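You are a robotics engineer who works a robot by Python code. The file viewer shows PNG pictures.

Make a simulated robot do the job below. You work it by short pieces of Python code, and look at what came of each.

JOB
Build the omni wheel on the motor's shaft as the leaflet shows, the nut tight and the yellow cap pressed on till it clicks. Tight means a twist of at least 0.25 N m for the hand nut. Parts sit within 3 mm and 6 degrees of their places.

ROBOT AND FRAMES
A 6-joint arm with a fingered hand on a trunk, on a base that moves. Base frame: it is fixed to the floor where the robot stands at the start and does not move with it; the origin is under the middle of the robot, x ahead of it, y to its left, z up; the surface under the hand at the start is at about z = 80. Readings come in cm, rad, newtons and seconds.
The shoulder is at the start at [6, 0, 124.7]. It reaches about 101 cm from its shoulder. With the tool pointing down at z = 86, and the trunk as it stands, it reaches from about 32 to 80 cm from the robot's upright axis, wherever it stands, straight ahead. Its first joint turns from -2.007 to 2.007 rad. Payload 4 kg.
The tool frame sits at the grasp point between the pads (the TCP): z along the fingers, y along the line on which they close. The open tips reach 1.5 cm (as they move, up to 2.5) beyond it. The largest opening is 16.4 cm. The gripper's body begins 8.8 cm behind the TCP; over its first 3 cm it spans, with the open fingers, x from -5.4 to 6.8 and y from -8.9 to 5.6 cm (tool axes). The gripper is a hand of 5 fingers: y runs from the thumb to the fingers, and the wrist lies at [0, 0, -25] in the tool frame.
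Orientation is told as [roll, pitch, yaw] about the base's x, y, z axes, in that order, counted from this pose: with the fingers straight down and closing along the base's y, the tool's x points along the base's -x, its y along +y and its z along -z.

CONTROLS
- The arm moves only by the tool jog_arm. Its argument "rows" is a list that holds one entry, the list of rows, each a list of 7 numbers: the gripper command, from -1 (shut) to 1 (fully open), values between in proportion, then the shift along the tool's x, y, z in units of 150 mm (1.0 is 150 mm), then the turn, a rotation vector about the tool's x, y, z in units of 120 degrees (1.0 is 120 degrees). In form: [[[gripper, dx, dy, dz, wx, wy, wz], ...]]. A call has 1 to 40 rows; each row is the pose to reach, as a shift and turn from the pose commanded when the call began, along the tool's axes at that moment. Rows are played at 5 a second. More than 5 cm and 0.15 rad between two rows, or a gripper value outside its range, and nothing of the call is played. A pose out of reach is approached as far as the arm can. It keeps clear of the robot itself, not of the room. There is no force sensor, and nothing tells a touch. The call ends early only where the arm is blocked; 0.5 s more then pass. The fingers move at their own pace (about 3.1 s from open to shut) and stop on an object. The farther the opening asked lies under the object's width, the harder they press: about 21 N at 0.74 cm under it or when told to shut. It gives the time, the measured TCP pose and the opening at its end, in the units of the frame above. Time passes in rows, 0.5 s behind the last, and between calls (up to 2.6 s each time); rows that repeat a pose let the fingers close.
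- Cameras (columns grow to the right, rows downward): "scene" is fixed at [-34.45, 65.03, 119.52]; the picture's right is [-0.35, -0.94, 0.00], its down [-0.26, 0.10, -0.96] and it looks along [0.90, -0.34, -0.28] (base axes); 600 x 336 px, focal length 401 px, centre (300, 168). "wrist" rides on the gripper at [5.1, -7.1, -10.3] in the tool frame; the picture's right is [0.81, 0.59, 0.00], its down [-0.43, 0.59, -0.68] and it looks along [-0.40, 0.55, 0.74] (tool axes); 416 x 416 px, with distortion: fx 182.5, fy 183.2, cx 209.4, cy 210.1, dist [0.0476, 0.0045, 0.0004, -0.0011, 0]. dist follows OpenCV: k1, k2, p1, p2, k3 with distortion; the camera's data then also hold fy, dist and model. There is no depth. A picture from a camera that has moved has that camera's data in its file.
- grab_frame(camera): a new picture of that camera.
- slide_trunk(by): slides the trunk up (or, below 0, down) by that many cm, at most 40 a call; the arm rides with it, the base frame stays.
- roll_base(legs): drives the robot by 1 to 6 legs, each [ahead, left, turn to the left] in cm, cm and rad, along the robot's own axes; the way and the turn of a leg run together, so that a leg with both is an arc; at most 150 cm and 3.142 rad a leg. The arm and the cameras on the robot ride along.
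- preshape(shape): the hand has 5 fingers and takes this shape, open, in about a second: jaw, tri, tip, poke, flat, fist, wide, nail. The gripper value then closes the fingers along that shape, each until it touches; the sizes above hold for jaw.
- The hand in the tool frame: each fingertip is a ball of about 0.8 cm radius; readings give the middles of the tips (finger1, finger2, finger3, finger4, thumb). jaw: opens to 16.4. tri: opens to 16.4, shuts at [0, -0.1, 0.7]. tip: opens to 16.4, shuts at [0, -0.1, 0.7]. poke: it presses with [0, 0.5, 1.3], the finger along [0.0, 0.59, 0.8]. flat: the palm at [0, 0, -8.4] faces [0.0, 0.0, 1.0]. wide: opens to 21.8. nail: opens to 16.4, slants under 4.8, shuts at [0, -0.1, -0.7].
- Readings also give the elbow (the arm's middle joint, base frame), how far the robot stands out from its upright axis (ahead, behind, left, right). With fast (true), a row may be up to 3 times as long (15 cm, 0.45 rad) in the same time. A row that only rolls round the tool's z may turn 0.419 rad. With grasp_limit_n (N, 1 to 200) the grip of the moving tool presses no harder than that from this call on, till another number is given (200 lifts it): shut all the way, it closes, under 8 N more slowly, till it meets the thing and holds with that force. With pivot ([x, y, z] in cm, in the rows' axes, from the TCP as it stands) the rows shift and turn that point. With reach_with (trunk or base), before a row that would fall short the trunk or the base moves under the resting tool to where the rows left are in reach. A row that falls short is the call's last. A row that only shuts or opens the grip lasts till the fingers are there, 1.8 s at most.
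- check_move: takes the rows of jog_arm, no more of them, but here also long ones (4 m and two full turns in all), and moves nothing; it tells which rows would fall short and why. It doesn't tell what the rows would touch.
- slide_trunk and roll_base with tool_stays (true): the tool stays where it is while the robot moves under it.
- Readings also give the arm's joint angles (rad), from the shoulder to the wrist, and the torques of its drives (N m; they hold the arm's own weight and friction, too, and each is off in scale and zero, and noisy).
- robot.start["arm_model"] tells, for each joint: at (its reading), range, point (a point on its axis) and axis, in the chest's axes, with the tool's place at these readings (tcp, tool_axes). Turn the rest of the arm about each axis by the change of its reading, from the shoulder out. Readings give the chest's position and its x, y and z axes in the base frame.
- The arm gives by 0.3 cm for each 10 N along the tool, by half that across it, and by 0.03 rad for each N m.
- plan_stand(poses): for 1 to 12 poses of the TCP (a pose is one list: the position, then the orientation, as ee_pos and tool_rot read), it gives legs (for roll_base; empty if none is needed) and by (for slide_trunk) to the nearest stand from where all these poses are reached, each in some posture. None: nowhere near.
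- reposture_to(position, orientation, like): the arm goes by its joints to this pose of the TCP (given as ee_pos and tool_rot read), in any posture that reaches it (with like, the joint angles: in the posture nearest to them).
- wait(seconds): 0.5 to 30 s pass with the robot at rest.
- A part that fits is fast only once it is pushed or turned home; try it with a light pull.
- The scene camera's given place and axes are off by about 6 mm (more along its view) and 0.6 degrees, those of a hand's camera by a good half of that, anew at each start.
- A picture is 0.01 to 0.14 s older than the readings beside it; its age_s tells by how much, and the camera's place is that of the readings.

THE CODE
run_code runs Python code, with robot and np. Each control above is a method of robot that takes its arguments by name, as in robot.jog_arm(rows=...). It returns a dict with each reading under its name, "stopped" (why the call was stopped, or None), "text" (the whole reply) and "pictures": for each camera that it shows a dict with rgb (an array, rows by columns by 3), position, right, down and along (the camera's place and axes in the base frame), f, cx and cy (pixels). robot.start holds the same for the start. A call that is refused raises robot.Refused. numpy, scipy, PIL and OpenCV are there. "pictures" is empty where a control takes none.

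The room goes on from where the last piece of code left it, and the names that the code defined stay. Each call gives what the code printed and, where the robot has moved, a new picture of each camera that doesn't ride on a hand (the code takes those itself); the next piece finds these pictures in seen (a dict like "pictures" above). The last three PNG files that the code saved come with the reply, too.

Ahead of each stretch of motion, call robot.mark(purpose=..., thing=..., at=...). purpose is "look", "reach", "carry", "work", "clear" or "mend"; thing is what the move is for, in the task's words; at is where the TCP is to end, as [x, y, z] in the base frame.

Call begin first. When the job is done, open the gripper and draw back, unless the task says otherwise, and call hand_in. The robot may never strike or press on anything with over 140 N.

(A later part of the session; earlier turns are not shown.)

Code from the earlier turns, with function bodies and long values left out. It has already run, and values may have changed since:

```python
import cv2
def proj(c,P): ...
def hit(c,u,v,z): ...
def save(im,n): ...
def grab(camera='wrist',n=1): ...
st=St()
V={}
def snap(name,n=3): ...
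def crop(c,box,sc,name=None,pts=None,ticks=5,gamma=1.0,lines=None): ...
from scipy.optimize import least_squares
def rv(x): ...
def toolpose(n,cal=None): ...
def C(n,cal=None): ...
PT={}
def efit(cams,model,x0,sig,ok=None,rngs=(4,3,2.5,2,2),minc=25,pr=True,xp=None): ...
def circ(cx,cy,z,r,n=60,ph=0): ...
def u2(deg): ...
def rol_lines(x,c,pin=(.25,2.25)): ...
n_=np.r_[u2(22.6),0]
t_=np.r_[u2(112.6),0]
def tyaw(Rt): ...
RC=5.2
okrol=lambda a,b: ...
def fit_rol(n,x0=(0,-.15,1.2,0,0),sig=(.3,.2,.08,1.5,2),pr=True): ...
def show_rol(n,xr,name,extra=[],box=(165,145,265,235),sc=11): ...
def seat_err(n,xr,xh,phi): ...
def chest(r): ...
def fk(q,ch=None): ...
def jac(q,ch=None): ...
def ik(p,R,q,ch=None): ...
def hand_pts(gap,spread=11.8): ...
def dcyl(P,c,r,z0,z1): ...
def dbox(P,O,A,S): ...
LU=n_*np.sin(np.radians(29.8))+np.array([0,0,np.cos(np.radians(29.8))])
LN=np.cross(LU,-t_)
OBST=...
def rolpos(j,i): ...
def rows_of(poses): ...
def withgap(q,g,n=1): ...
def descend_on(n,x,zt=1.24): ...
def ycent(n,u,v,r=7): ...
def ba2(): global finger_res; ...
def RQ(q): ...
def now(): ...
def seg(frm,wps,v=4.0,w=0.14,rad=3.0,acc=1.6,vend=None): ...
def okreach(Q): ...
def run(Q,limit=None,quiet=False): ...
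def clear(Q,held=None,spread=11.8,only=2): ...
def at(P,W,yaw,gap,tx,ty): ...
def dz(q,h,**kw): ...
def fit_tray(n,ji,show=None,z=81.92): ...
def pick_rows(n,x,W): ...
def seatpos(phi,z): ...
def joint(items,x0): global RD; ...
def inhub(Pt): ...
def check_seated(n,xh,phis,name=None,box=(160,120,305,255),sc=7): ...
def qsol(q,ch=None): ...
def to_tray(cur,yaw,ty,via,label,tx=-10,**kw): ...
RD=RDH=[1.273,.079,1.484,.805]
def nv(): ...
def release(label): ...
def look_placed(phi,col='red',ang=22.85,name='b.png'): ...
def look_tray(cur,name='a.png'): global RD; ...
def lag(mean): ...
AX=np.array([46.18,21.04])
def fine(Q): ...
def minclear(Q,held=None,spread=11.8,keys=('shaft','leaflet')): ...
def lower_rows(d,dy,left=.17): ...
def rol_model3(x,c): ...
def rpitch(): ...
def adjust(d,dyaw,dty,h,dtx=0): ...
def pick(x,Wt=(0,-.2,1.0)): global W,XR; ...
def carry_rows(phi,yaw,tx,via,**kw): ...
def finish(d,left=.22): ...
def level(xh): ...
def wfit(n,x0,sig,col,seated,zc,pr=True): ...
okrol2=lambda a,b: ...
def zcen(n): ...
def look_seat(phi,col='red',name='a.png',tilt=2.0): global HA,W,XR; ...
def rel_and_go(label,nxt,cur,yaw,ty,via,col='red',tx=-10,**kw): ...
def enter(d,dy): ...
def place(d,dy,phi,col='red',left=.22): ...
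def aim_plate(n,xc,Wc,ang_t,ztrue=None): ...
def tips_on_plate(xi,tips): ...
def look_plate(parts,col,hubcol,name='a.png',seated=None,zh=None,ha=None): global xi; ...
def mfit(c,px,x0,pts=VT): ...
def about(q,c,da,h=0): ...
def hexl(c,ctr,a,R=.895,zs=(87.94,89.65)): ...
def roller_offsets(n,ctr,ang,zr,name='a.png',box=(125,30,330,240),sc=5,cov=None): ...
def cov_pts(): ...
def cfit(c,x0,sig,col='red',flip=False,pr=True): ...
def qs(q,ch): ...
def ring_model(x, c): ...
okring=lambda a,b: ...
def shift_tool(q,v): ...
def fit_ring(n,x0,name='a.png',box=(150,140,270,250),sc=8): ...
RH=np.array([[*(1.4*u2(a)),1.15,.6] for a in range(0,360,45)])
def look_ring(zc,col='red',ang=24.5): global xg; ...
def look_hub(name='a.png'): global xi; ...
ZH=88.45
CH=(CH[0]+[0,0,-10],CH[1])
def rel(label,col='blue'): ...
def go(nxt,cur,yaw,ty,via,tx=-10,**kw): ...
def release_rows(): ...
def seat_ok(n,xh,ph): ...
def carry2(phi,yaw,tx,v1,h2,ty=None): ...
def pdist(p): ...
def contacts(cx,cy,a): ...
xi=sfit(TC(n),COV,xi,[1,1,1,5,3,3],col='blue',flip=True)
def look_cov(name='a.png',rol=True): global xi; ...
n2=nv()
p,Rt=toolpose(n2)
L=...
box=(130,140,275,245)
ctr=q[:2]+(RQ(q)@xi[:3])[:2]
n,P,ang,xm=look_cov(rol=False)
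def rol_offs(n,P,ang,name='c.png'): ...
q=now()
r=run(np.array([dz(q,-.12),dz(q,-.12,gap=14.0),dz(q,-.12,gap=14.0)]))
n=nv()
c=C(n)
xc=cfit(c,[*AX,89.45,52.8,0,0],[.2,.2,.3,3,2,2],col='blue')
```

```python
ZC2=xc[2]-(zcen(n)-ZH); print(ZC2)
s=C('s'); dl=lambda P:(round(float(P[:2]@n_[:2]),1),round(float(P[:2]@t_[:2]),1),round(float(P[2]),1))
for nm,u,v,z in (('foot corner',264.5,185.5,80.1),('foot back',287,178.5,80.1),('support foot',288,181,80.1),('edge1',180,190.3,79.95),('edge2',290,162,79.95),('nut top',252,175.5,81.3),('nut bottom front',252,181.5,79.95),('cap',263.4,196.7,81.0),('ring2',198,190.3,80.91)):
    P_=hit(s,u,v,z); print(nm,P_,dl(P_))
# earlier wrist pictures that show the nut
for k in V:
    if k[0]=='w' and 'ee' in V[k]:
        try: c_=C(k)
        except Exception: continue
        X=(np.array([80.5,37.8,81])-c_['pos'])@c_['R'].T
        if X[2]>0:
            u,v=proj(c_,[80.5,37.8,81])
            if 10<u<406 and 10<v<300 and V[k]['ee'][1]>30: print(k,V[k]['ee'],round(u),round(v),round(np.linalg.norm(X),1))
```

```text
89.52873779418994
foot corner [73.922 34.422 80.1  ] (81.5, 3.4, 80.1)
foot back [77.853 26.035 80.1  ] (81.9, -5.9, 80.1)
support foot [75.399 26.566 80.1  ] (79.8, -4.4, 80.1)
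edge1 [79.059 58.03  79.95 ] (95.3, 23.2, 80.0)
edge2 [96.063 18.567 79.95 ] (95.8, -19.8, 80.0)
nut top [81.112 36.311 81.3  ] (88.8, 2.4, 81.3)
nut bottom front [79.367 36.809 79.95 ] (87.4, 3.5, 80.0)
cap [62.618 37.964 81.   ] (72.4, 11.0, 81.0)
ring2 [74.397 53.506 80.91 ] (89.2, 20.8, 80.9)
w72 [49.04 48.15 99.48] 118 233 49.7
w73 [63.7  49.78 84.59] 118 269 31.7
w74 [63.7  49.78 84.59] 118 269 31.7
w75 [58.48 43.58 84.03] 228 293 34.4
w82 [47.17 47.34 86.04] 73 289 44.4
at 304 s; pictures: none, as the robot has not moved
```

```python
ims=[]
for k in ('w72','w74','w75'):
    c_=C(k); L=[proj(c_,np.array([dd*n_+ll*t_+[0,0,79.95] for ll in np.linspace(-20,60,41)])) for dd in (95,96)]
    ims.append(crop(c_,(40,200,300,320),4,None,ticks=20,lines=L,gamma=.9))
save(np.vstack(ims[:2]),'a.png'); save(ims[2],'b.png')
crop(s,(0,180,200,336),5,'c.png',ticks=20,gamma=.7);
```

```text
at 304 s; pictures: a.png, b.png, c.png
```

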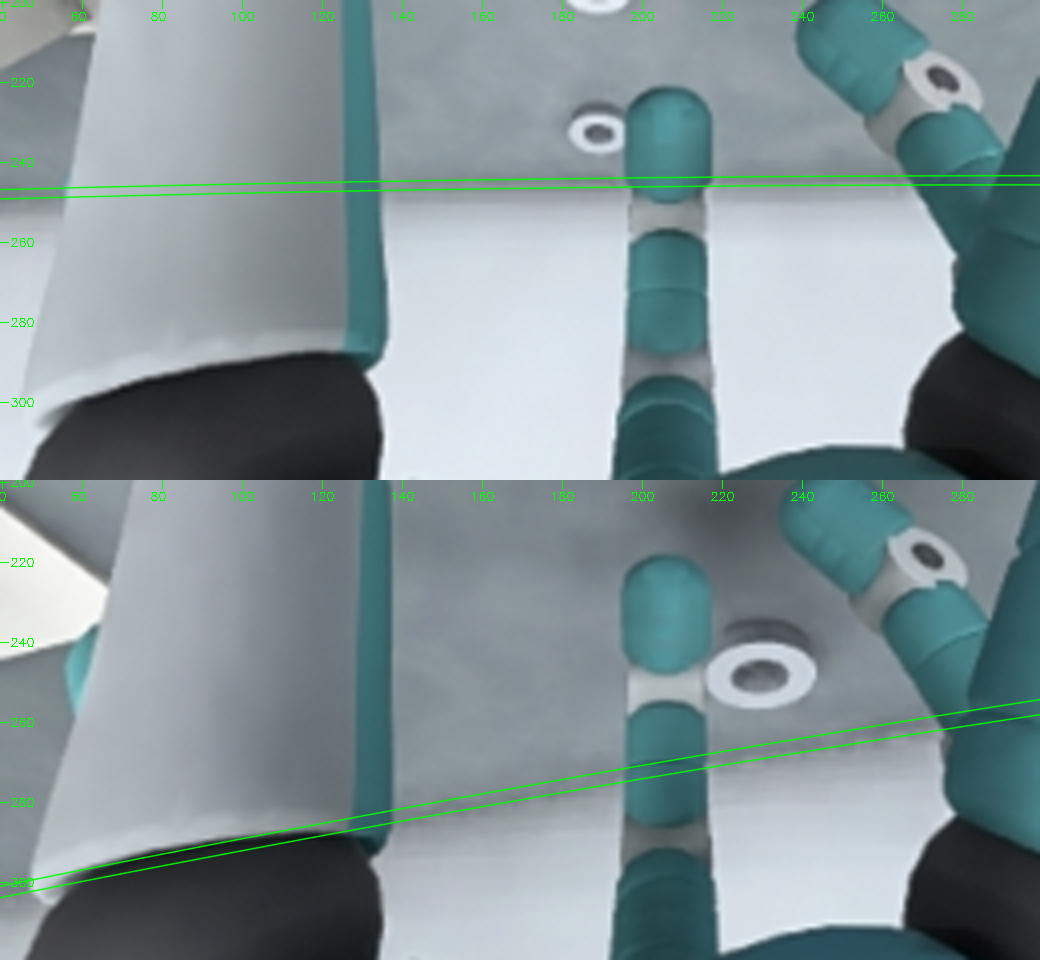

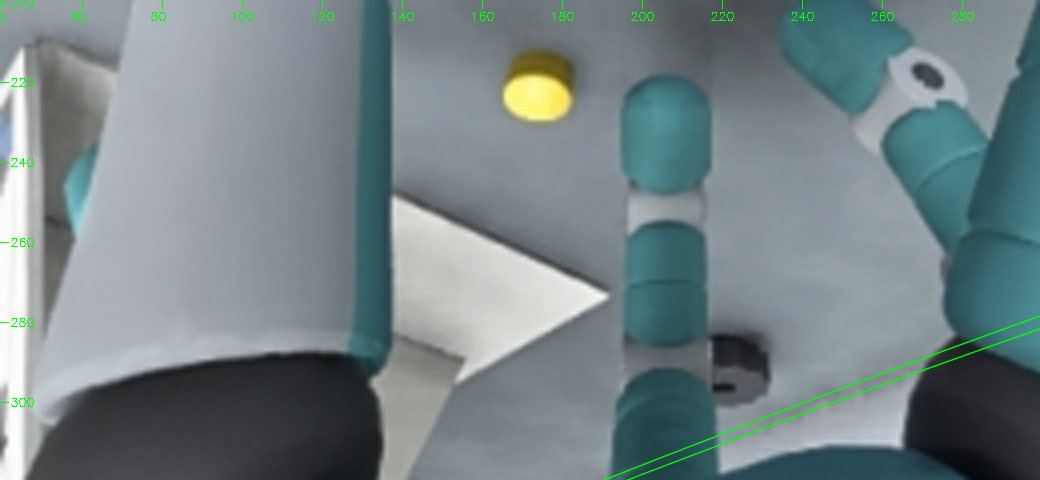

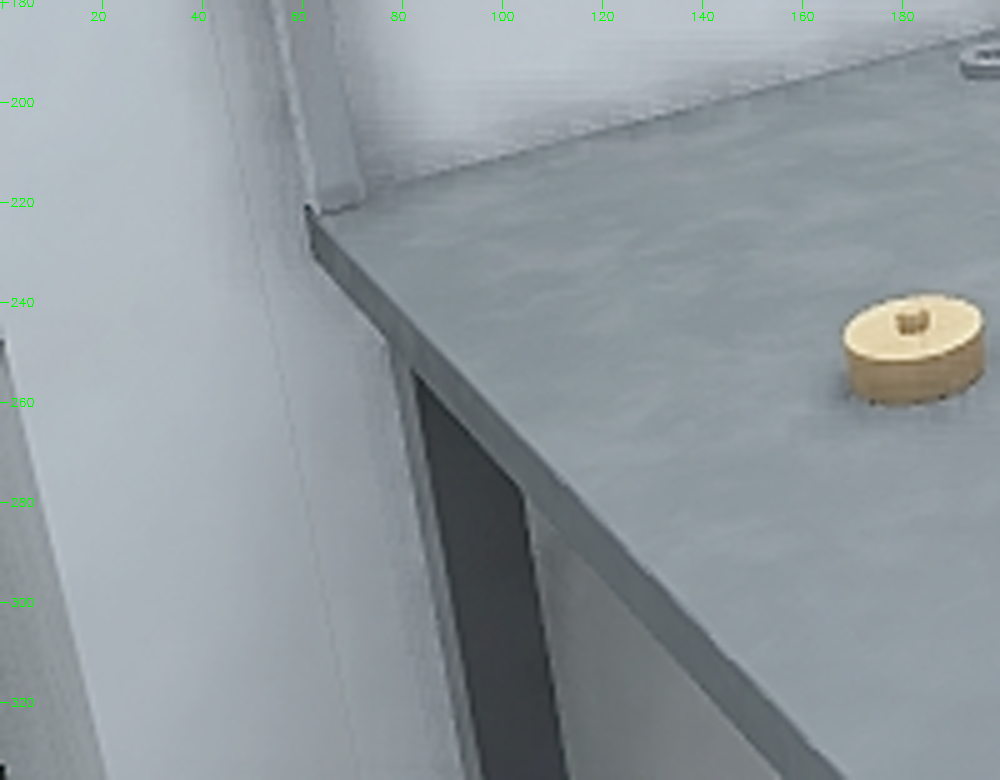

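```python
OBST['wall']=lambda P:96.0-P@n_
OBST['support']=lambda P:dbox(P,62*n_-3.8*t_+[0,0,80],[n_,-t_,np.array([0,0,1.])],[19.5,1,14])
for k in ('bluehub','bluecover'): OBST.pop(k,None)
OBST['stands']=lambda P:np.min([np.maximum(np.hypot(P[:,0]-a,P[:,1]-b)-2.8,P[:,2]-83) for a,b in ((46.5,46.2),(40.2,60.9),(31.8,39.9),(25.5,54.7))],0)
AM=robot.start['arm_model']
def arm_pts(g,ch):
    idx=[0,1,3,4,5,6]; R=np.eye(3); t=np.zeros(3); out=[]
    for gi,i in zip(g,idx):
        pt=R@np.array(AM['point'][i])+t; out.append(ch[0]+ch[1]@pt)
        Ri=rv(R@np.array(AM['axis'][i])*(gi-AM['at'][i])); R=Ri@R; t=Ri@(t-pt)+pt
    return np.array(out)
def fore_clear(q,ch):
    A=arm_pts(qs(q,ch),ch); S=np.array([A[4]+(A[3]-A[4])*f for f in np.linspace(0,1,15)])
    return round(float(OBST['leaflet'](S).min()-4.2),1)
NUT0=np.array([81.1,36.6])
for b in ((7.5,19.5,0),(8,20,0),(7.5,22.5,0)):
    ch=(np.array([.2,.2,124.7])+b,CH[1])
    for nm,q in (('nut',np.r_[NUT0,81.8,-67.4,4,0,0]),('nut+8',np.r_[NUT0,90,-67.4,4,0,0]),('ring2',np.r_[74.4,53.5,81.6,-67.4,4,0,0]),('shaft',np.r_[AX,91.2,0,4,0,0]),('shaft97',np.r_[AX,97,0,4,0,0])):
        print(b,nm,np.round(qs(q,ch),2),fore_clear(q,ch),minclear(np.array([q,q+1e-3]),keys=('leaflet','wall','support')))
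```

```text
(7.5, 19.5, 0) nut [-0.25  1.36  0.87 -0.    0.91 -0.15] 3.0 {'leaflet': 6.88, 'wall': 1.42, 'support': 3.78}
(7.5, 19.5, 0) nut+8 [-0.25  1.18  0.99 -0.    0.97 -0.15] 9.2 {'leaflet': 5.57, 'wall': 1.42, 'support': 3.78}
(7.5, 19.5, 0) ring2 [-0.51  1.36  0.87 -0.    0.91  0.11] 13.5 {'leaflet': 16.25, 'wall': 1.11, 'support': 13.14}
(7.5, 19.5, 0) shaft [-0.05  0.46  2.44 -0.    0.24 -1.53] 23.3 {'leaflet': 6.99, 'wall': 35.47, 'support': 1.74}
(7.5, 19.5, 0) shaft97 [-0.05  0.27  2.47 -0.    0.4  -1.53] 26.2 {'leaflet': 9.87, 'wall': 35.47, 'support': 3.93}
(8, 20, 0) nut [-0.24  1.33  0.92 -0.    0.89 -0.15] 3.2 {'leaflet': 6.88, 'wall': 1.42, 'support': 3.78}
(8, 20, 0) nut+8 [-0.24  1.16  1.03 -0.    0.95 -0.15] 9.3 {'leaflet': 5.57, 'wall': 1.42, 'support': 3.78}
(8, 20, 0) ring2 [-0.51  1.34  0.92 -0.    0.89  0.11] 13.7 {'leaflet': 16.25, 'wall': 1.11, 'support': 13.14}
(8, 20, 0) shaft [-0.03  0.46  2.45 -0.    0.23 -1.54] 23.3 {'leaflet': 6.99, 'wall': 35.47, 'support': 1.74}
(8, 20, 0) shaft97 [-0.03  0.26  2.48 -0.    0.4  -1.54] 26.2 {'leaflet': 9.87, 'wall': 35.47, 'support': 3.93}
(7.5, 22.5, 0) nut [-0.2   1.33  0.93 -0.    0.89 -0.19] 3.3 {'leaflet': 6.88, 'wall': 1.42, 'support': 3.78}
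(7.5, 22.5, 0) nut+8 [-0.2   1.16  1.04 -0.    0.95 -0.19] 9.3 {'leaflet': 5.57, 'wall': 1.42, 'support': 3.78}
(7.5, 22.5, 0) ring2 [-0.47  1.31  0.97 -0.    0.86  0.08] 14.1 {'leaflet': 16.25, 'wall': 1.11, 'support': 13.14}
(7.5, 22.5, 0) shaft [ 0.05  0.46  2.44 -0.    0.24 -1.62] 23.3 {'leaflet': 6.99, 'wall': 35.47, 'support': 1.74}
(7.5, 22.5, 0) shaft97 [ 0.05  0.27  2.47 -0.    0.4  -1.62] 26.2 {'leaflet': 9.87, 'wall': 35.47, 'support': 3.93}
at 304 s; pictures: none, as the robot has not moved
```

```python
def pose_now(r):
    st.r=r; ns=[]
    n=nv(); snap(n); return n,(toolpose(n,dict(v={}))[0]+np.array(r['ee_pos']))/2
_,pa=pose_now(st.r)
r=robot.slide_trunk(by=10); n0,pb=pose_now(r); print(pb-pa,r['stopped'])
st.p=st.p+[0,0,10]; CH=(CH[0]+[0,0,10],CH[1])
crop(C(n0),(130,50,310,220),5,'a.png',ticks=20,gamma=.65)
robot.mark(purpose='reach',thing='second grey ring',at=[74.4,53.5,81.6])
r=robot.roll_base(legs=[[7.7,-5.3,0]]); print(r['text']); n,pc=pose_now(r); print(pc-pb)
st.p=st.p+np.r_[(pc-pb)[:2],0]; CH=(CH[0]+np.r_[(pc-pb)[:2],0],CH[1]); print(CH[0],st.p-pc)
save(cv2.resize(V[n]['rgb'],None,fx=2.5,fy=2.5,interpolation=cv2.INTER_CUBIC),'b.png')
V['s']=grab('scene',4); crop(C('s'),(300,140,400,225),10,'c.png',gamma=.7,ticks=20);
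```

```text
[-0.003  0.187  9.932] None
time_s: 307.8
ee_pos: [55.72, 16.65, 100.0]
tool_rot: [-0.003, 0.003, 0.096]
finger_gap: 14.03
shape: tri
fingertips: [[11.32, -3.71, -1.11], [4.64, 6.34, 0.65], [-4.47, 6.32, 0.7], [-11.18, -3.64, -1.11], [0.02, -7.76, 0.7]]
joint angles: [0.077, 0.356, 0.0, 2.182, -0.005, 0.604, -1.74]
joint torques: [0.36, -15.87, 0.19, -7.61, -0.04, 0.0, -0.08]
elbow: [29.8, 18.6, 156.39]
trunk travel left (down, up): [-77.2, 21.8]
robot x, y, heading: [8.04, 19.87, 0.002]
stands out: [60.9, 33.7, 30.8, 30.8]
chest position: [7.91, 19.93, 124.43]
chest axes: [[1.0, -0.0003, -0.0016], [0.0003, 1.0, -0.0005], [0.0016, 0.0005, 1.0]]
[ 7.695 -5.268  0.094]
[  7.865  19.943 124.74 ] [ 0.031  0.028 -0.182]
at 308 s; pictures: scene, a.png, b.png, c.png
```

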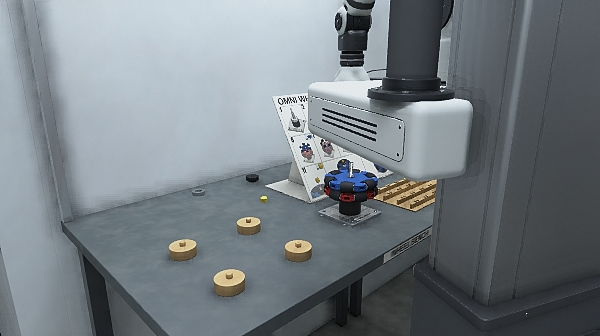

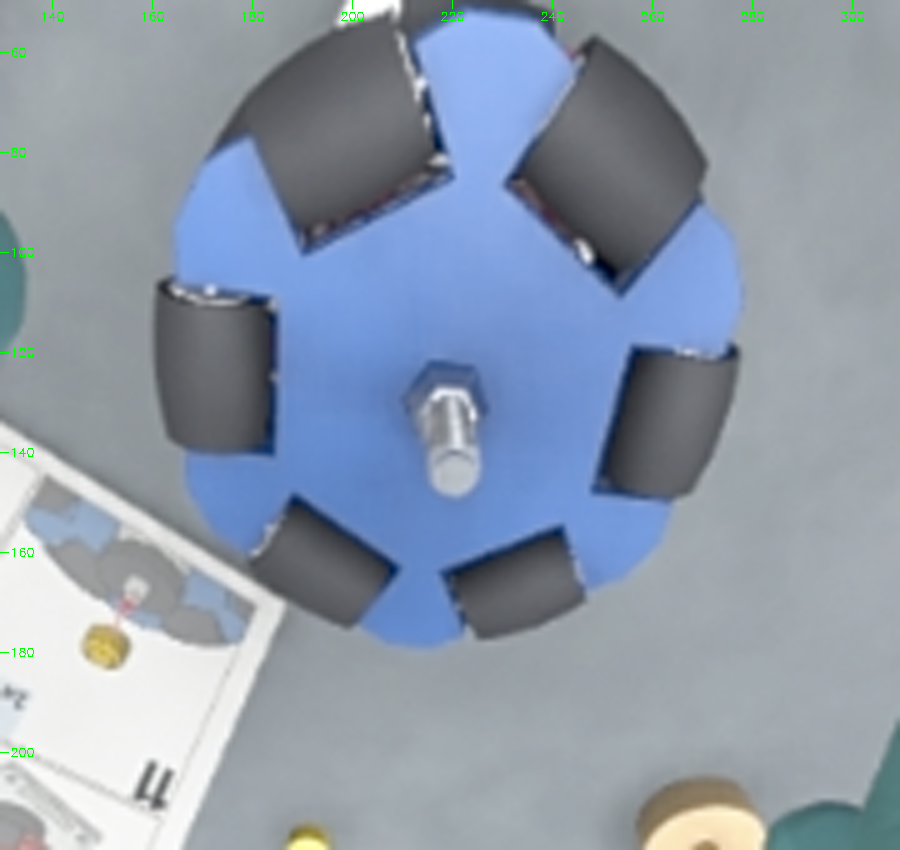

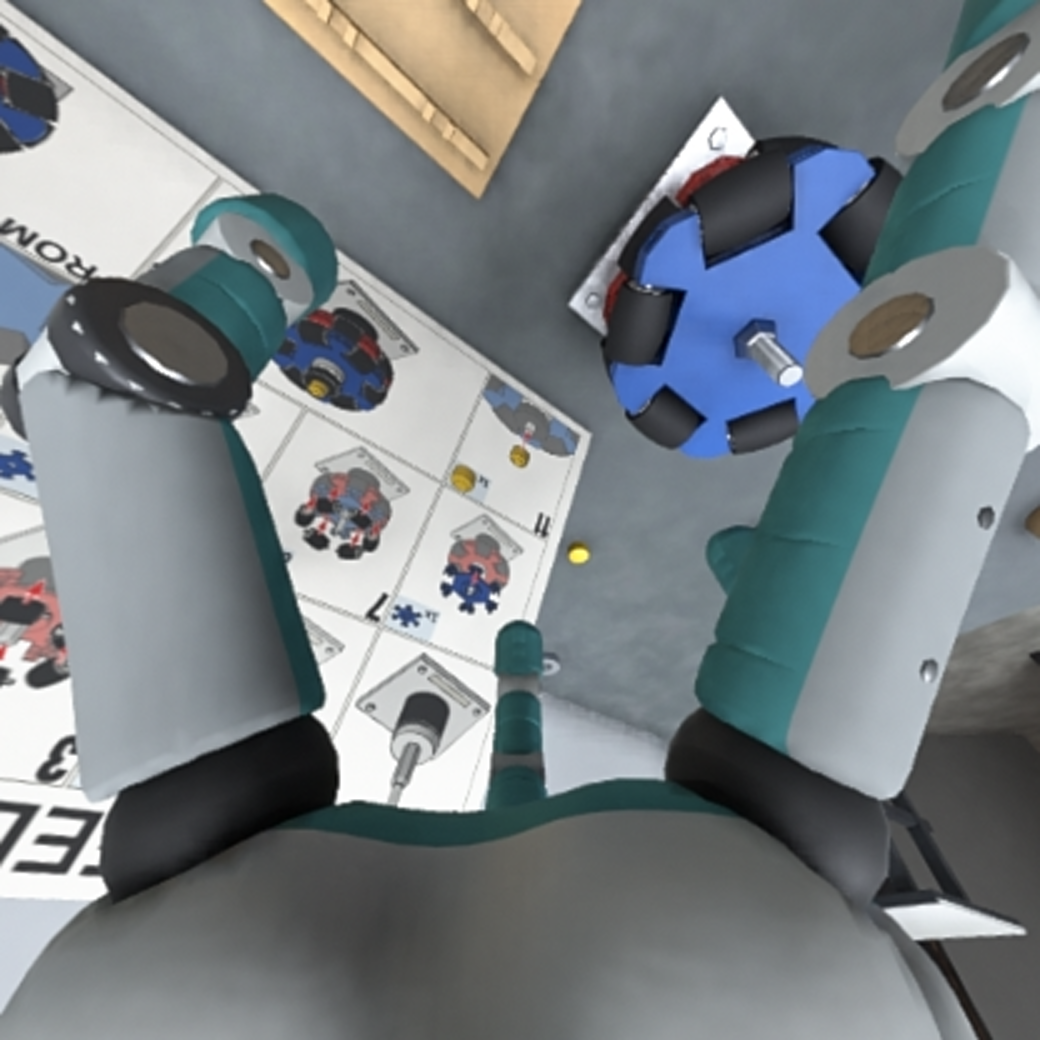

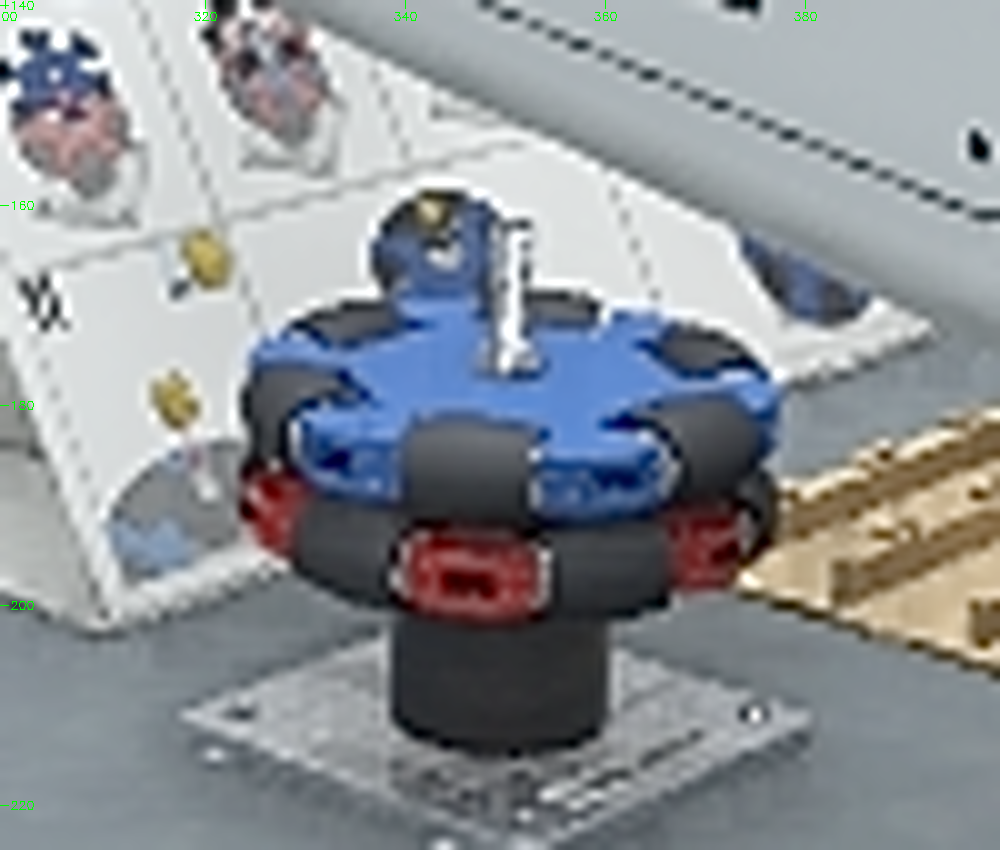

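```python
DL=lambda d_,l_,z: d_*n_+l_*t_+[0,0,z]
OFF=np.array([.08,.15,0])
G=np.r_[74.42+OFF[0],53.55+OFF[1],81.6,-67.4,4.6,0,0]; q=now()
Q=seg(q,[np.r_[DL(62,14,98),-30,4.6,0,0],np.r_[DL(86.8,21,90),-67.4,4.6,0,0],dz(G,2.8)],rad=[9,4],acc=1.3,vend=.9); Q[:,4]=4.6
print(len(Q),minclear(Q,keys=('shaft','leaflet','wall','stands')),min(fore_clear(a,CH) for a in Q))
r=run(Q)
n=nv(); snap(n,1); n=nv(); snap(n); c=C(n)
xr=efit([c],ring_model,[74.42,53.55,80.91,1.825,.95,0,0],[.5,.5,.05,.01,.01,.01,.01],okring)
p,Rt=toolpose(n); print('ring in tool',Rt.T@(xr[:3]-p))
crop(c,(0,60,330,330),3,'a.png',ticks=20,lines=[proj(c,circ(*xr[:3],xr[3]))]+[proj(c,np.array([DL(96,ll,79.95) for ll in np.linspace(-10,50,41)]))])
V['s']=grab('scene',4); crop(C('s'),(140,100,300,215),7,'b.png',gamma=.8,ticks=20);
```

```text
17 {'shaft': 6.53, 'leaflet': -0.19, 'wall': 0.85, 'stands': 9.71} 14.3
t 312.1 stop None pos [74.64, 53.63, 84.47] err [ 0.14 -0.07  0.07] rot [-0.008, 0.0, -1.178] drot [-0.003  0.007 -0.002] gap 4.64 q [-0.504, 1.276, 0.0, 0.939, 0.0, 0.929, 0.112] tq [0.63, -27.75, 0.23, -9.98, 0.01, 0.13, -0.08]
fit [74.434 53.538 80.898  1.819  0.953 -0.    -0.   ] n 62 med 0.057 sd [0.027 0.01  0.045 0.007 0.006 0.01  0.01 ]
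ring in tool [-0.11  -0.388  3.672]
at 312 s; pictures: scene, a.png, b.png
```

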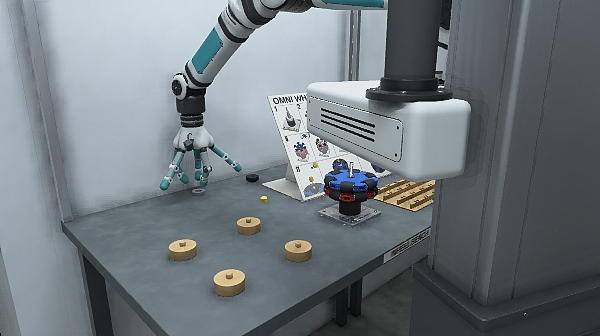

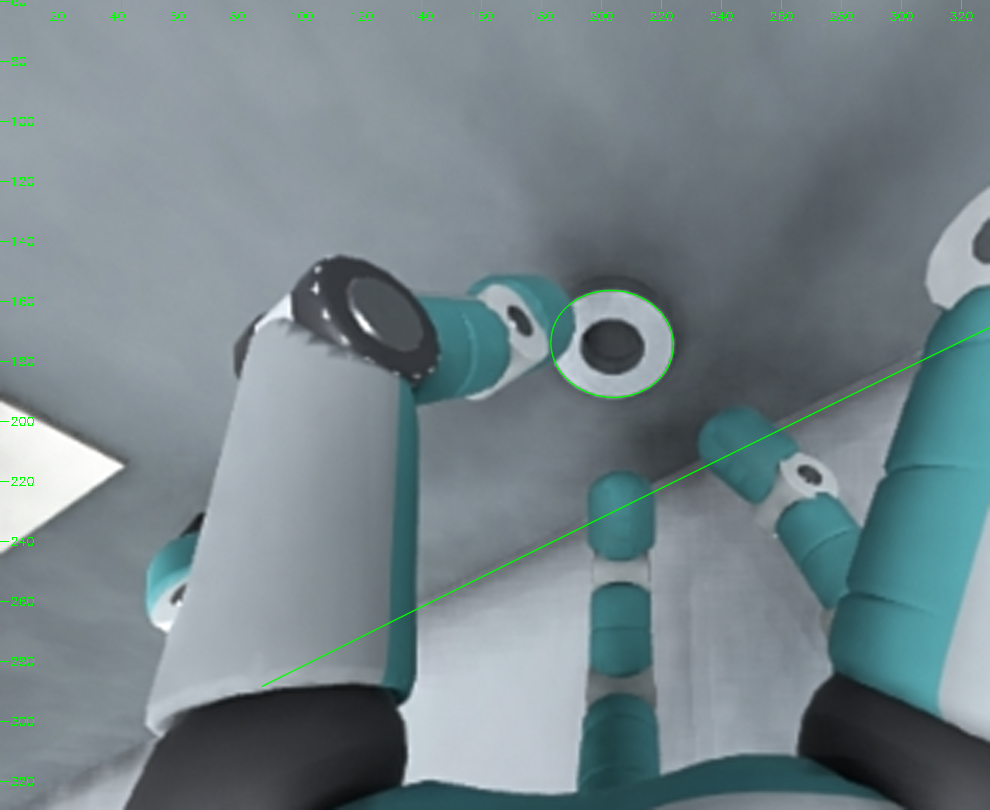

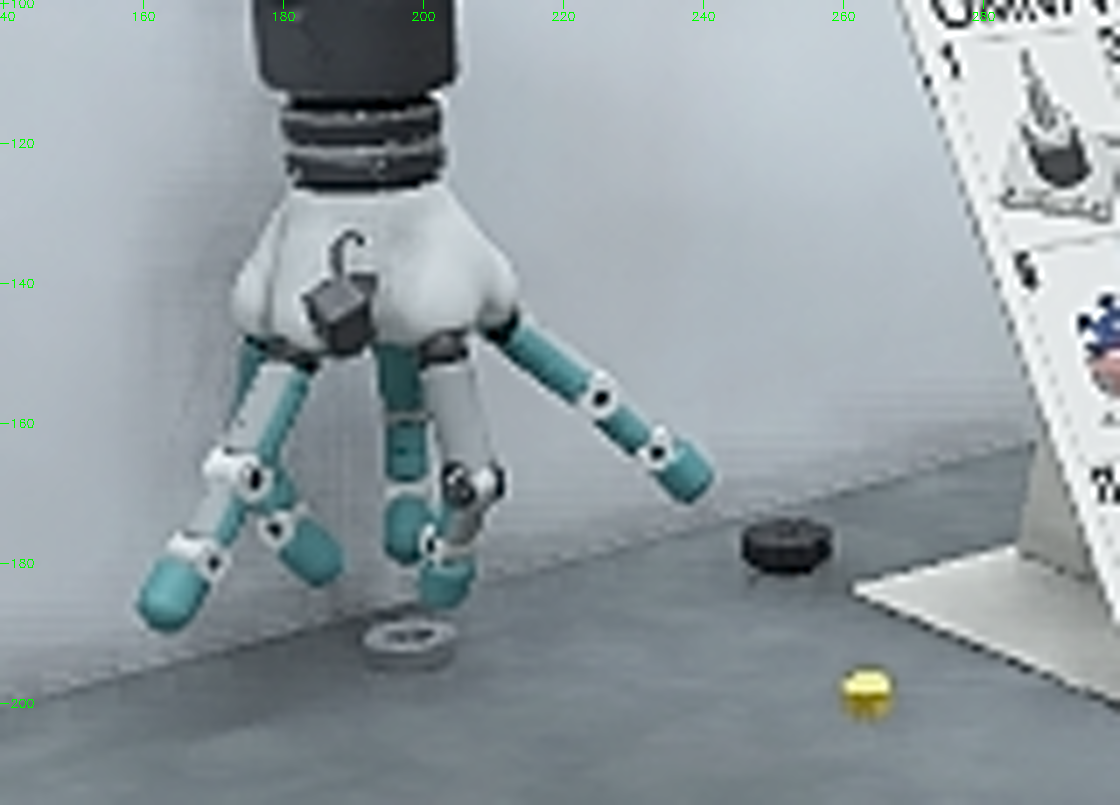

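```python
ks=[k for k in V if k[0]=='s']; print(ks)
im_new=crop(C('s'),(255,85,345,210),7,None,gamma=.9,ticks=10); im_old=crop(C('s2'),(255,85,345,210),7,None,gamma=.9,ticks=10)
save(np.hstack([im_old,im_new]),'a.png')
for i,q_ in enumerate(Q):
    H_=hand_pts(q_[4]); P_=H_[:,:3]@RQ(q_).T+q_[:3]; dd=OBST['leaflet'](P_)-H_[:,3]; print(i,dl(q_[:3]),round(q_[3]),round(dd.min(),1),dl(P_[dd.argmin()]))
print('foot corner now',hit(c,41.5,215,80.1),dl(hit(c,41.5,215,80.1))); c75=C('w75'); print('before',hit(c75,191.7,273.5,80.1),dl(hit(c75,191.7,273.5,80.1)))
```

```text
['s0', 's2', 's5', 's8', 's11', 's17', 's19', 's20', 's23', 's24', 's']
0 (58.1, -5.2, 99.7) 4 4.4 (67.6, -12.2, 100.7)
1 (58.5, -3.1, 99.6) 0 4.3 (67.5, -10.7, 100.6)
2 (59.2, 0.2, 99.3) -5 4.3 (67.4, -8.3, 100.3)
3 (59.9, 3.9, 98.9) -12 4.4 (67.1, -5.5, 99.9)
4 (60.9, 7.6, 98.5) -19 4.4 (66.9, -2.5, 99.5)
5 (62.5, 11.0, 97.9) -26 3.8 (67.2, 0.2, 98.9)
6 (65.0, 13.7, 97.0) -33 2.3 (68.4, 2.4, 98.0)
7 (68.2, 15.6, 96.0) -39 0.2 (70.3, 4.0, 97.0)
8 (71.7, 16.7, 94.9) -45 0.9 (72.7, 5.0, 95.9)
9 (75.2, 17.7, 93.7) -50 3.5 (75.1, 6.2, 95.0)
10 (78.7, 18.7, 92.6) -55 6.3 (77.6, 7.3, 93.9)
11 (82.2, 19.7, 91.5) -61 9.2 (80.0, 8.4, 92.7)
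12 (85.6, 20.6, 90.0) -65 12.3 (82.5, 9.6, 91.3)
13 (87.7, 21.0, 87.9) -67 14.8 (84.2, 10.0, 89.2)
14 (88.7, 21.0, 86.0) -67 16.4 (85.1, 10.0, 87.2)
15 (89.2, 21.0, 84.8) -67 16.6 (89.2, 21.0, 109.8)
16 (89.4, 20.9, 84.4) -67 16.6 (89.4, 20.9, 109.4)
foot corner now [75.756 34.935 80.1  ] (83.4, 3.1, 80.1)
before [73.835 34.274 80.1  ] (81.3, 3.3, 80.1)
at 312 s; pictures: a.png
```

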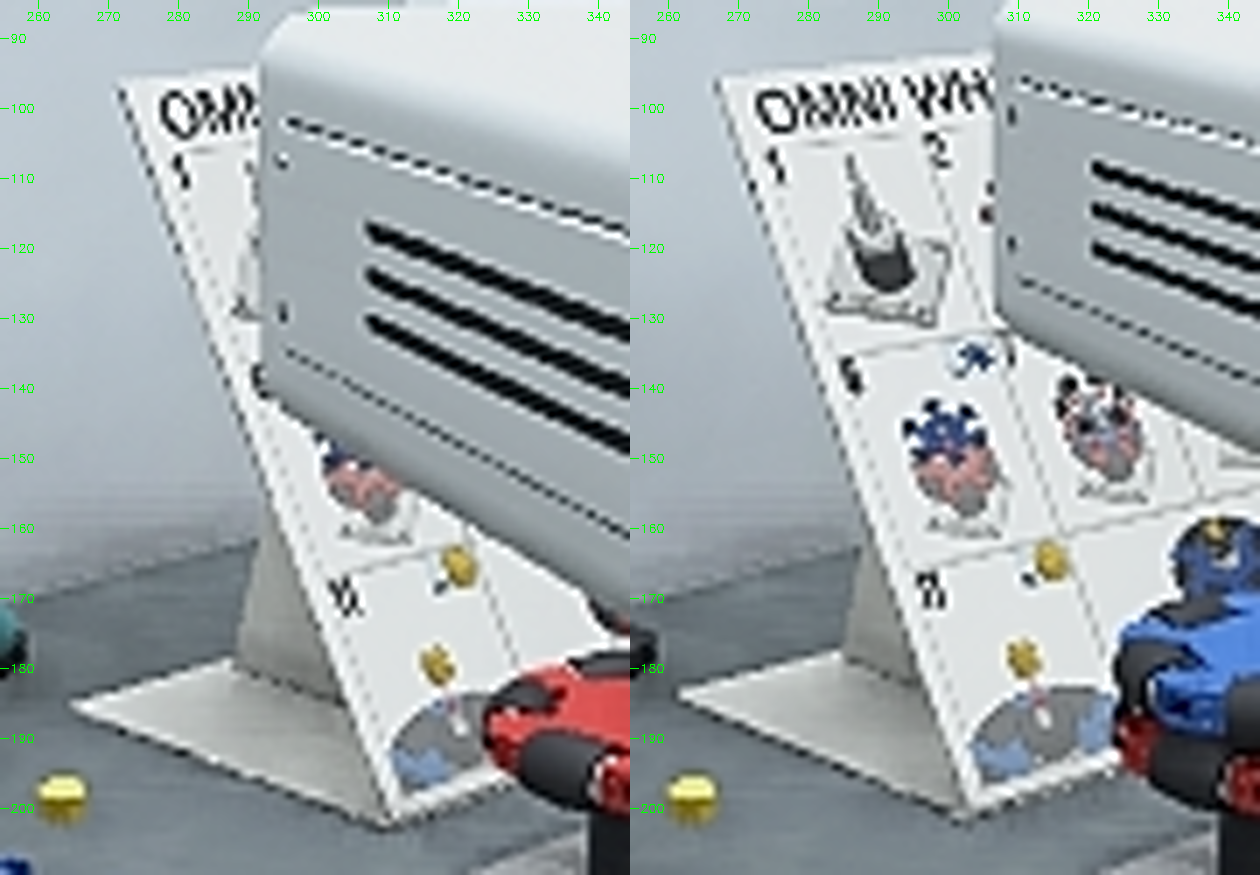

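```python
s=C('s'); BL0=PT['BL'].copy(); TL0=BL0+30.5*LU
P3=np.array([TL0,BL0,hit(s,264.5,185.3,80.1),hit(s,287.7,179,80.1)])
old=np.array([(271.3,95.7),(310,202.7),(264.5,185.3),(287.7,179)]); new=np.array([(266.7,95.6),(302.4,201.4),(261.5,183.6),(285,177.5)])
mv=lambda P,x:(P-BL0)@rv([0,0,np.radians(x[2])]).T+BL0+[x[0],x[1],0]
so=least_squares(lambda x:np.r_[((proj(s,mv(P3,x))-proj(s,P3))-(new-old)).ravel()/.3,(mv(P3[2:3],x)[0,:2]-P3[2,:2]-[1.92,.66])/.15,(x[2]+3)/3],[2,.8,-3]); XL=so.x; print(XL,so.fun.round(1),'centre moved',mv((BL0-22*t_+10*n_)[None],XL)[0]-(BL0-22*t_+10*n_))
RL=rv([0,0,np.radians(XL[2])]); back=lambda P:(P-BL0-[XL[0],XL[1],0])@RL+BL0
OBST['leaflet']=lambda P:dbox(back(P),BL0-.05*n_,[-t_,LU,LN*np.sign(LN@n_)],[44,30.5,.5])
OBST['support']=lambda P:dbox(back(P),70*n_-3.8*t_+[0,0,80],[n_,-t_,np.array([0,0,1.])],[11,1,13])
print('top-left corner',dl(mv(TL0[None],XL)[0]))
def safe(Q,held=None,spread=11.8,need=dict(leaflet=1.5,wall=.6,stands=1.5,support=1.5,shaft=.5)):
    mc=minclear(Q,held,spread,keys=tuple(need)); fc=min(fore_clear(a,CH) for a in Q); print(len(Q),mc,'forearm',fc)
    assert all(mc[k]>=v for k,v in need.items()) and fc>1.0,'too close'
print(fore_clear(np.r_[NUT0,81.8,-67.4,4,0,0],CH),minclear(np.array([np.r_[NUT0,81.8,-67.4,4.6,0,0],np.r_[NUT0,92,-67.4,4.6,0,0]]),keys=('leaflet','wall','support')))
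```

```text
[ 1.558  1.496 -3.09 ] [ 0.1 -1.6  0.2  0.1 -1.3 -0.1  0.4  0.9 -0.  -1.1 -0. ] centre moved [0.644 0.566 0.   ]
top-left corner (79.2, 3.6, 106.9)
1.8 {'leaflet': 4.33, 'wall': 1.29, 'support': 2.73}
at 312 s; pictures: none, as the robot has not moved
```

```python
G=shift_tool(now(),[-.1,-.28,2.86]); h=2.86
Q=np.array([dz(G,.85*h),dz(G,.55*h),dz(G,.25*h,gap=4.4),dz(G,.06*h,gap=4.2),dz(G,0,gap=4.2),dz(G,0,gap=2.4),dz(G,0,gap=2.4)]); safe(Q)
r=run(Q,limit=8); print(r['fingertips'])
n=nv(); snap(n); xg=fit_ring(n,[0,0,.7])
crop(C(n),(0,150,140,300),6,'b.png',ticks=20,gamma=.6);
```

```text
7 {'leaflet': 15.24, 'wall': 1.09, 'stands': 16.38, 'support': 13.11, 'shaft': 33.92} forearm 13.3
t 314.6 stop None pos [74.3, 53.14, 81.7] err [ 0.02 -0.36  0.16] rot [-0.008, -0.001, -1.178] drot [-0.004  0.007 -0.002] gap 3.15 q [-0.501, 1.325, 0.0, 0.923, 0.0, 0.894, 0.108] tq [-0.02, -27.79, 0.17, -10.39, -0.12, 0.14, -0.01]
[[10.19, -3.32, -0.14], [1.36, 2.05, 0.67], [-1.38, 1.94, 0.63], [-10.23, -3.35, -0.17], [0.05, -2.29, 0.61]]
fit [ 0.061  0.011  0.715  1.823  0.954  0.285 -0.709] n 51 med 0.056 sd [0.036 0.047 0.072 0.009 0.007 0.531 0.593]
at 315 s; pictures: scene, a.png, b.png
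```

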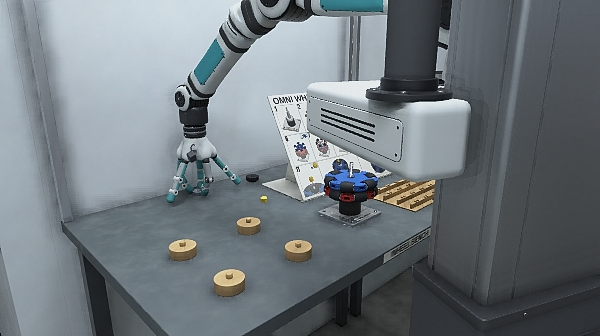

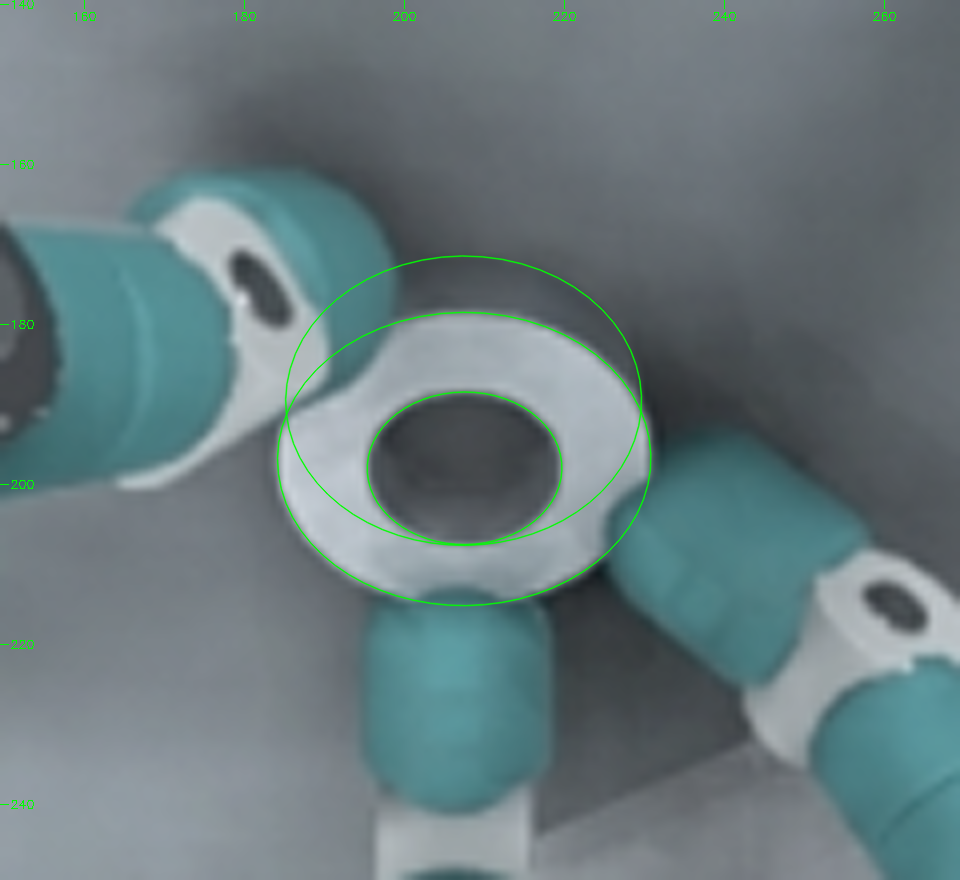

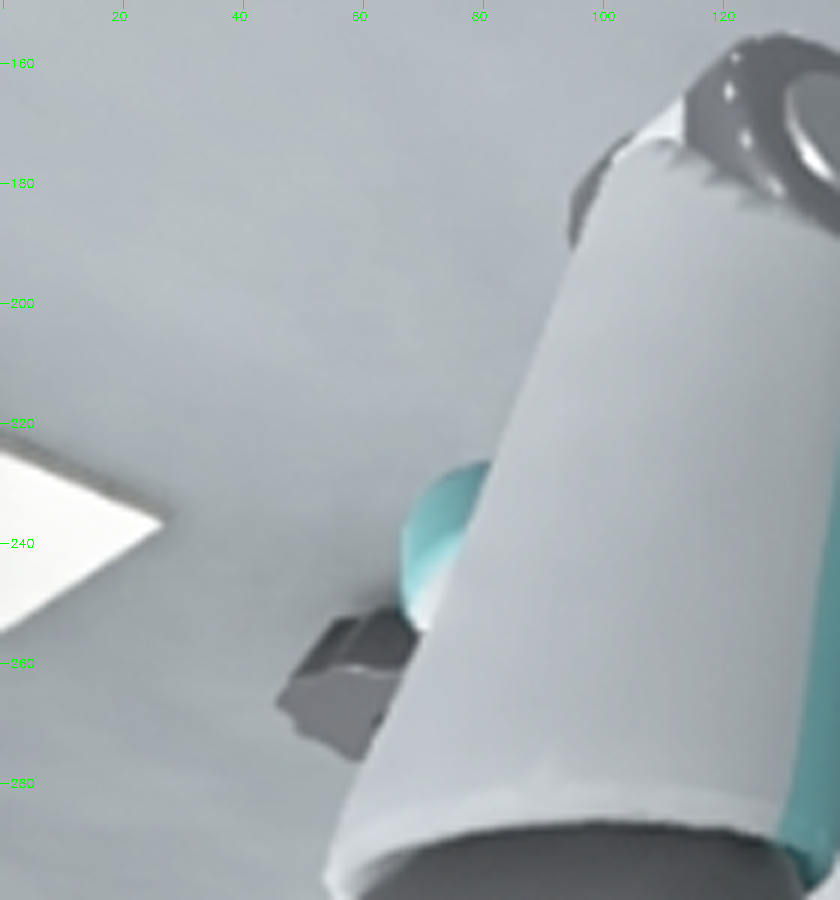

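```python
q=now(); H=at([AX[0],AX[1],94.8],xg[:3],-60,2.4,0,0)
robot.mark(purpose='carry',thing='second grey ring',at=[AX[0],AX[1],91.3])
Q=seg(q,[dz(q,4.5)-np.r_[.5*n_,0,0,0,0],np.r_[DL(60,20,96),-64,2.4,0,0],dz(H,1.8)+np.r_[2*t_,0,0,0,0],H],rad=[2.5,9,1.6],v=4,acc=.9,vend=.7); Q=np.r_[Q,Q[-1:]]
safe(Q,RH,11.8,dict(leaflet=3,wall=.8,stands=2,shaft=.4))
r=run(Q)
d,Pg,xc=look_ring(ZC2,'blue',52.6)
```

```text
20 {'leaflet': 4.16, 'wall': 1.33, 'stands': 7.25, 'shaft': 0.57} forearm 13.5
t 319.6 stop None pos [46.26, 21.02, 95.58] err [-0.021 -0.112  0.065] rot [-0.007, -0.003, -1.048] drot [-0.006  0.005 -0.001] gap 3.05 q [-0.037, 0.304, 0.0, 2.466, -0.014, 0.374, -0.473] tq [0.23, -12.36, 0.29, -6.36, -0.1, 0.1, -0.07]
fit [0.036 0.033 0.723 1.825 0.95  0.907 1.015] n 45 med 0.062 sd [0.037 0.048 0.075 0.009 0.007 0.658 0.685]
cfit [46.069 21.007 89.632 52.426 -0.232  0.029 -0.261] n 94 med 0.13 sd [0.013 0.006 0.027 0.104 0.296 0.27 ]
ring [46.264 21.076 94.948] to cover centre [-0.195 -0.069] ring bottom over cover 4.36 tilt [-1.476  0.135]
at 320 s; pictures: scene, a.png, b.png
```

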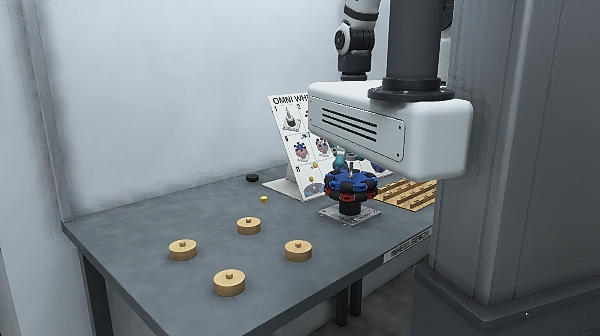

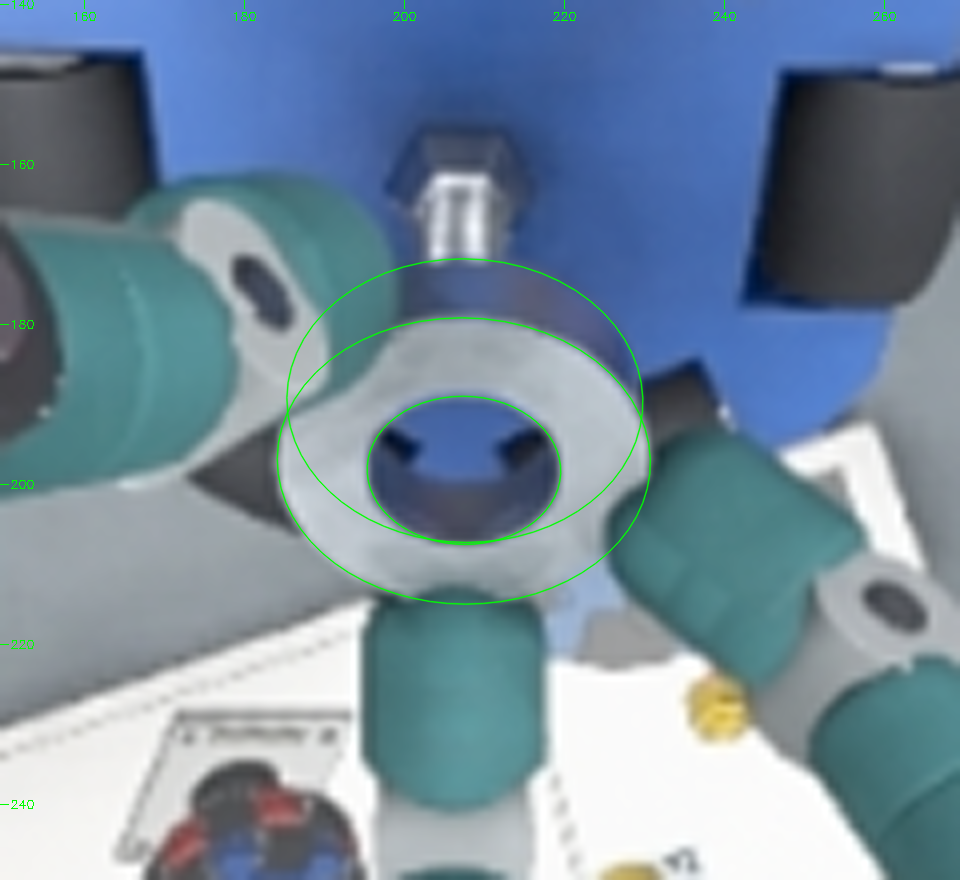

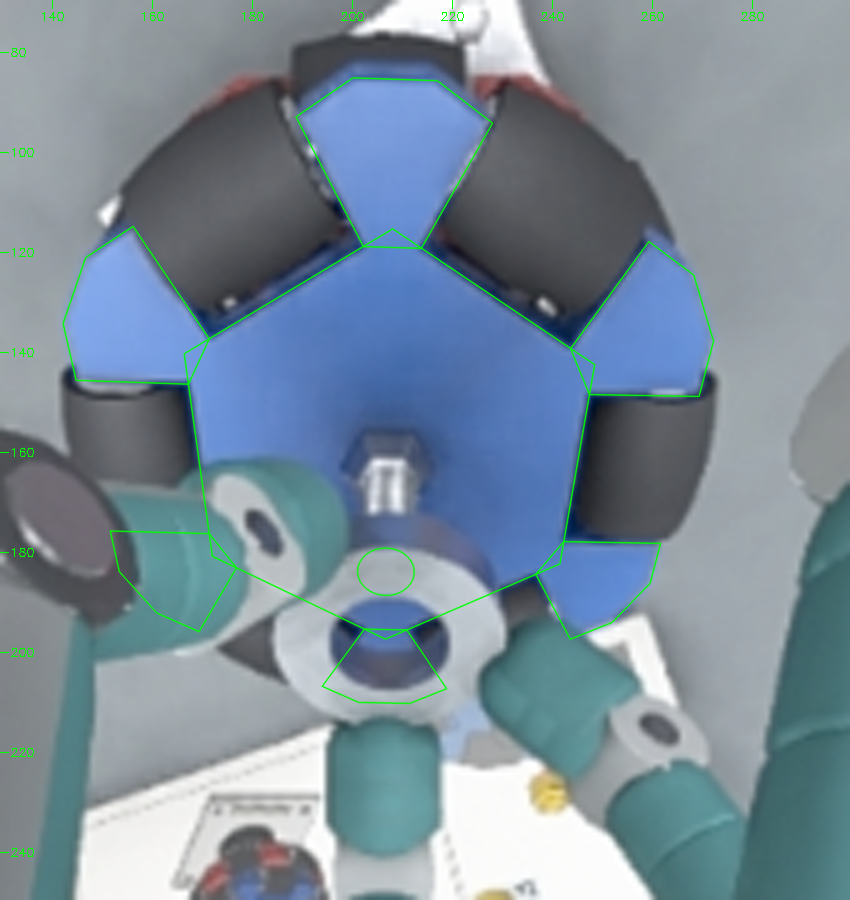

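```python
q=now(); g=q.copy(); g[:2]+=[-.13,-.05]; g[2]-=3.3
r=run(np.array([dz(g,3.05),dz(g,2.35),dz(g,1.4),dz(g,.55),dz(g,.1),g]))
d,Pg,xc=look_ring(ZC2,'blue',52.6)
if np.linalg.norm(d)<.25 and abs(xg[2]-.72)<.15:
    h=Pg[2]-.96-xc[2]-.2; q=now(); q[:2]+=.7*d
    r=run(np.array([dz(q,-.25*h),dz(q,-.7*h),dz(q,-h)]))
    d,Pg,xc=look_ring(ZC2,'blue',52.6)
```

```text
t 321.3 stop None pos [46.2, 20.99, 92.45] err [ 0.049 -0.092  0.235] rot [-0.007, -0.003, -1.048] drot [-0.006  0.005 -0.001] gap 3.05 q [-0.037, 0.407, 0.0, 2.454, -0.019, 0.284, -0.469] tq [-0.09, -13.85, 0.16, -4.93, -0.15, 0.02, -0.01]
fit [0.03  0.031 0.72  1.823 0.954 0.456 0.333] n 45 med 0.086 sd [0.037 0.048 0.074 0.009 0.007 0.578 0.675]
cfit [46.148 21.048 89.621 52.518 -0.203 -0.28  -0.296] n 84 med 0.15 sd [0.015 0.006 0.024 0.111 0.222 0.272]
ring [46.269 21.042 91.83 ] to cover centre [-0.121  0.006] ring bottom over cover 1.25 tilt [-0.629 -0.284]
t 322.1 stop None pos [45.97, 21.05, 91.36] err [-0.096 -0.036  0.193] rot [-0.007, -0.003, -1.048] drot [-0.006  0.005 -0.001] gap 3.06 q [-0.037, 0.442, 0.0, 2.45, -0.021, 0.253, -0.466] tq [-0.09, -13.99, 0.16, -4.86, -0.13, 0.09, 0.0]
fit [0.024 0.038 0.734 1.822 0.955 0.468 0.15 ] n 48 med 0.076 sd [0.037 0.049 0.075 0.01  0.007 0.553 0.645]
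cfit [46.162 21.043 89.69  52.343 -0.12  -0.093 -0.248] n 80 med 0.12 sd [0.015 0.006 0.023 0.11  0.229 0.264]
ring [46.183 21.059 90.803] to cover centre [-0.021 -0.016] ring bottom over cover 0.15 tilt [-0.625 -0.381]
at 322 s; pictures: scene, a.png, b.png
```

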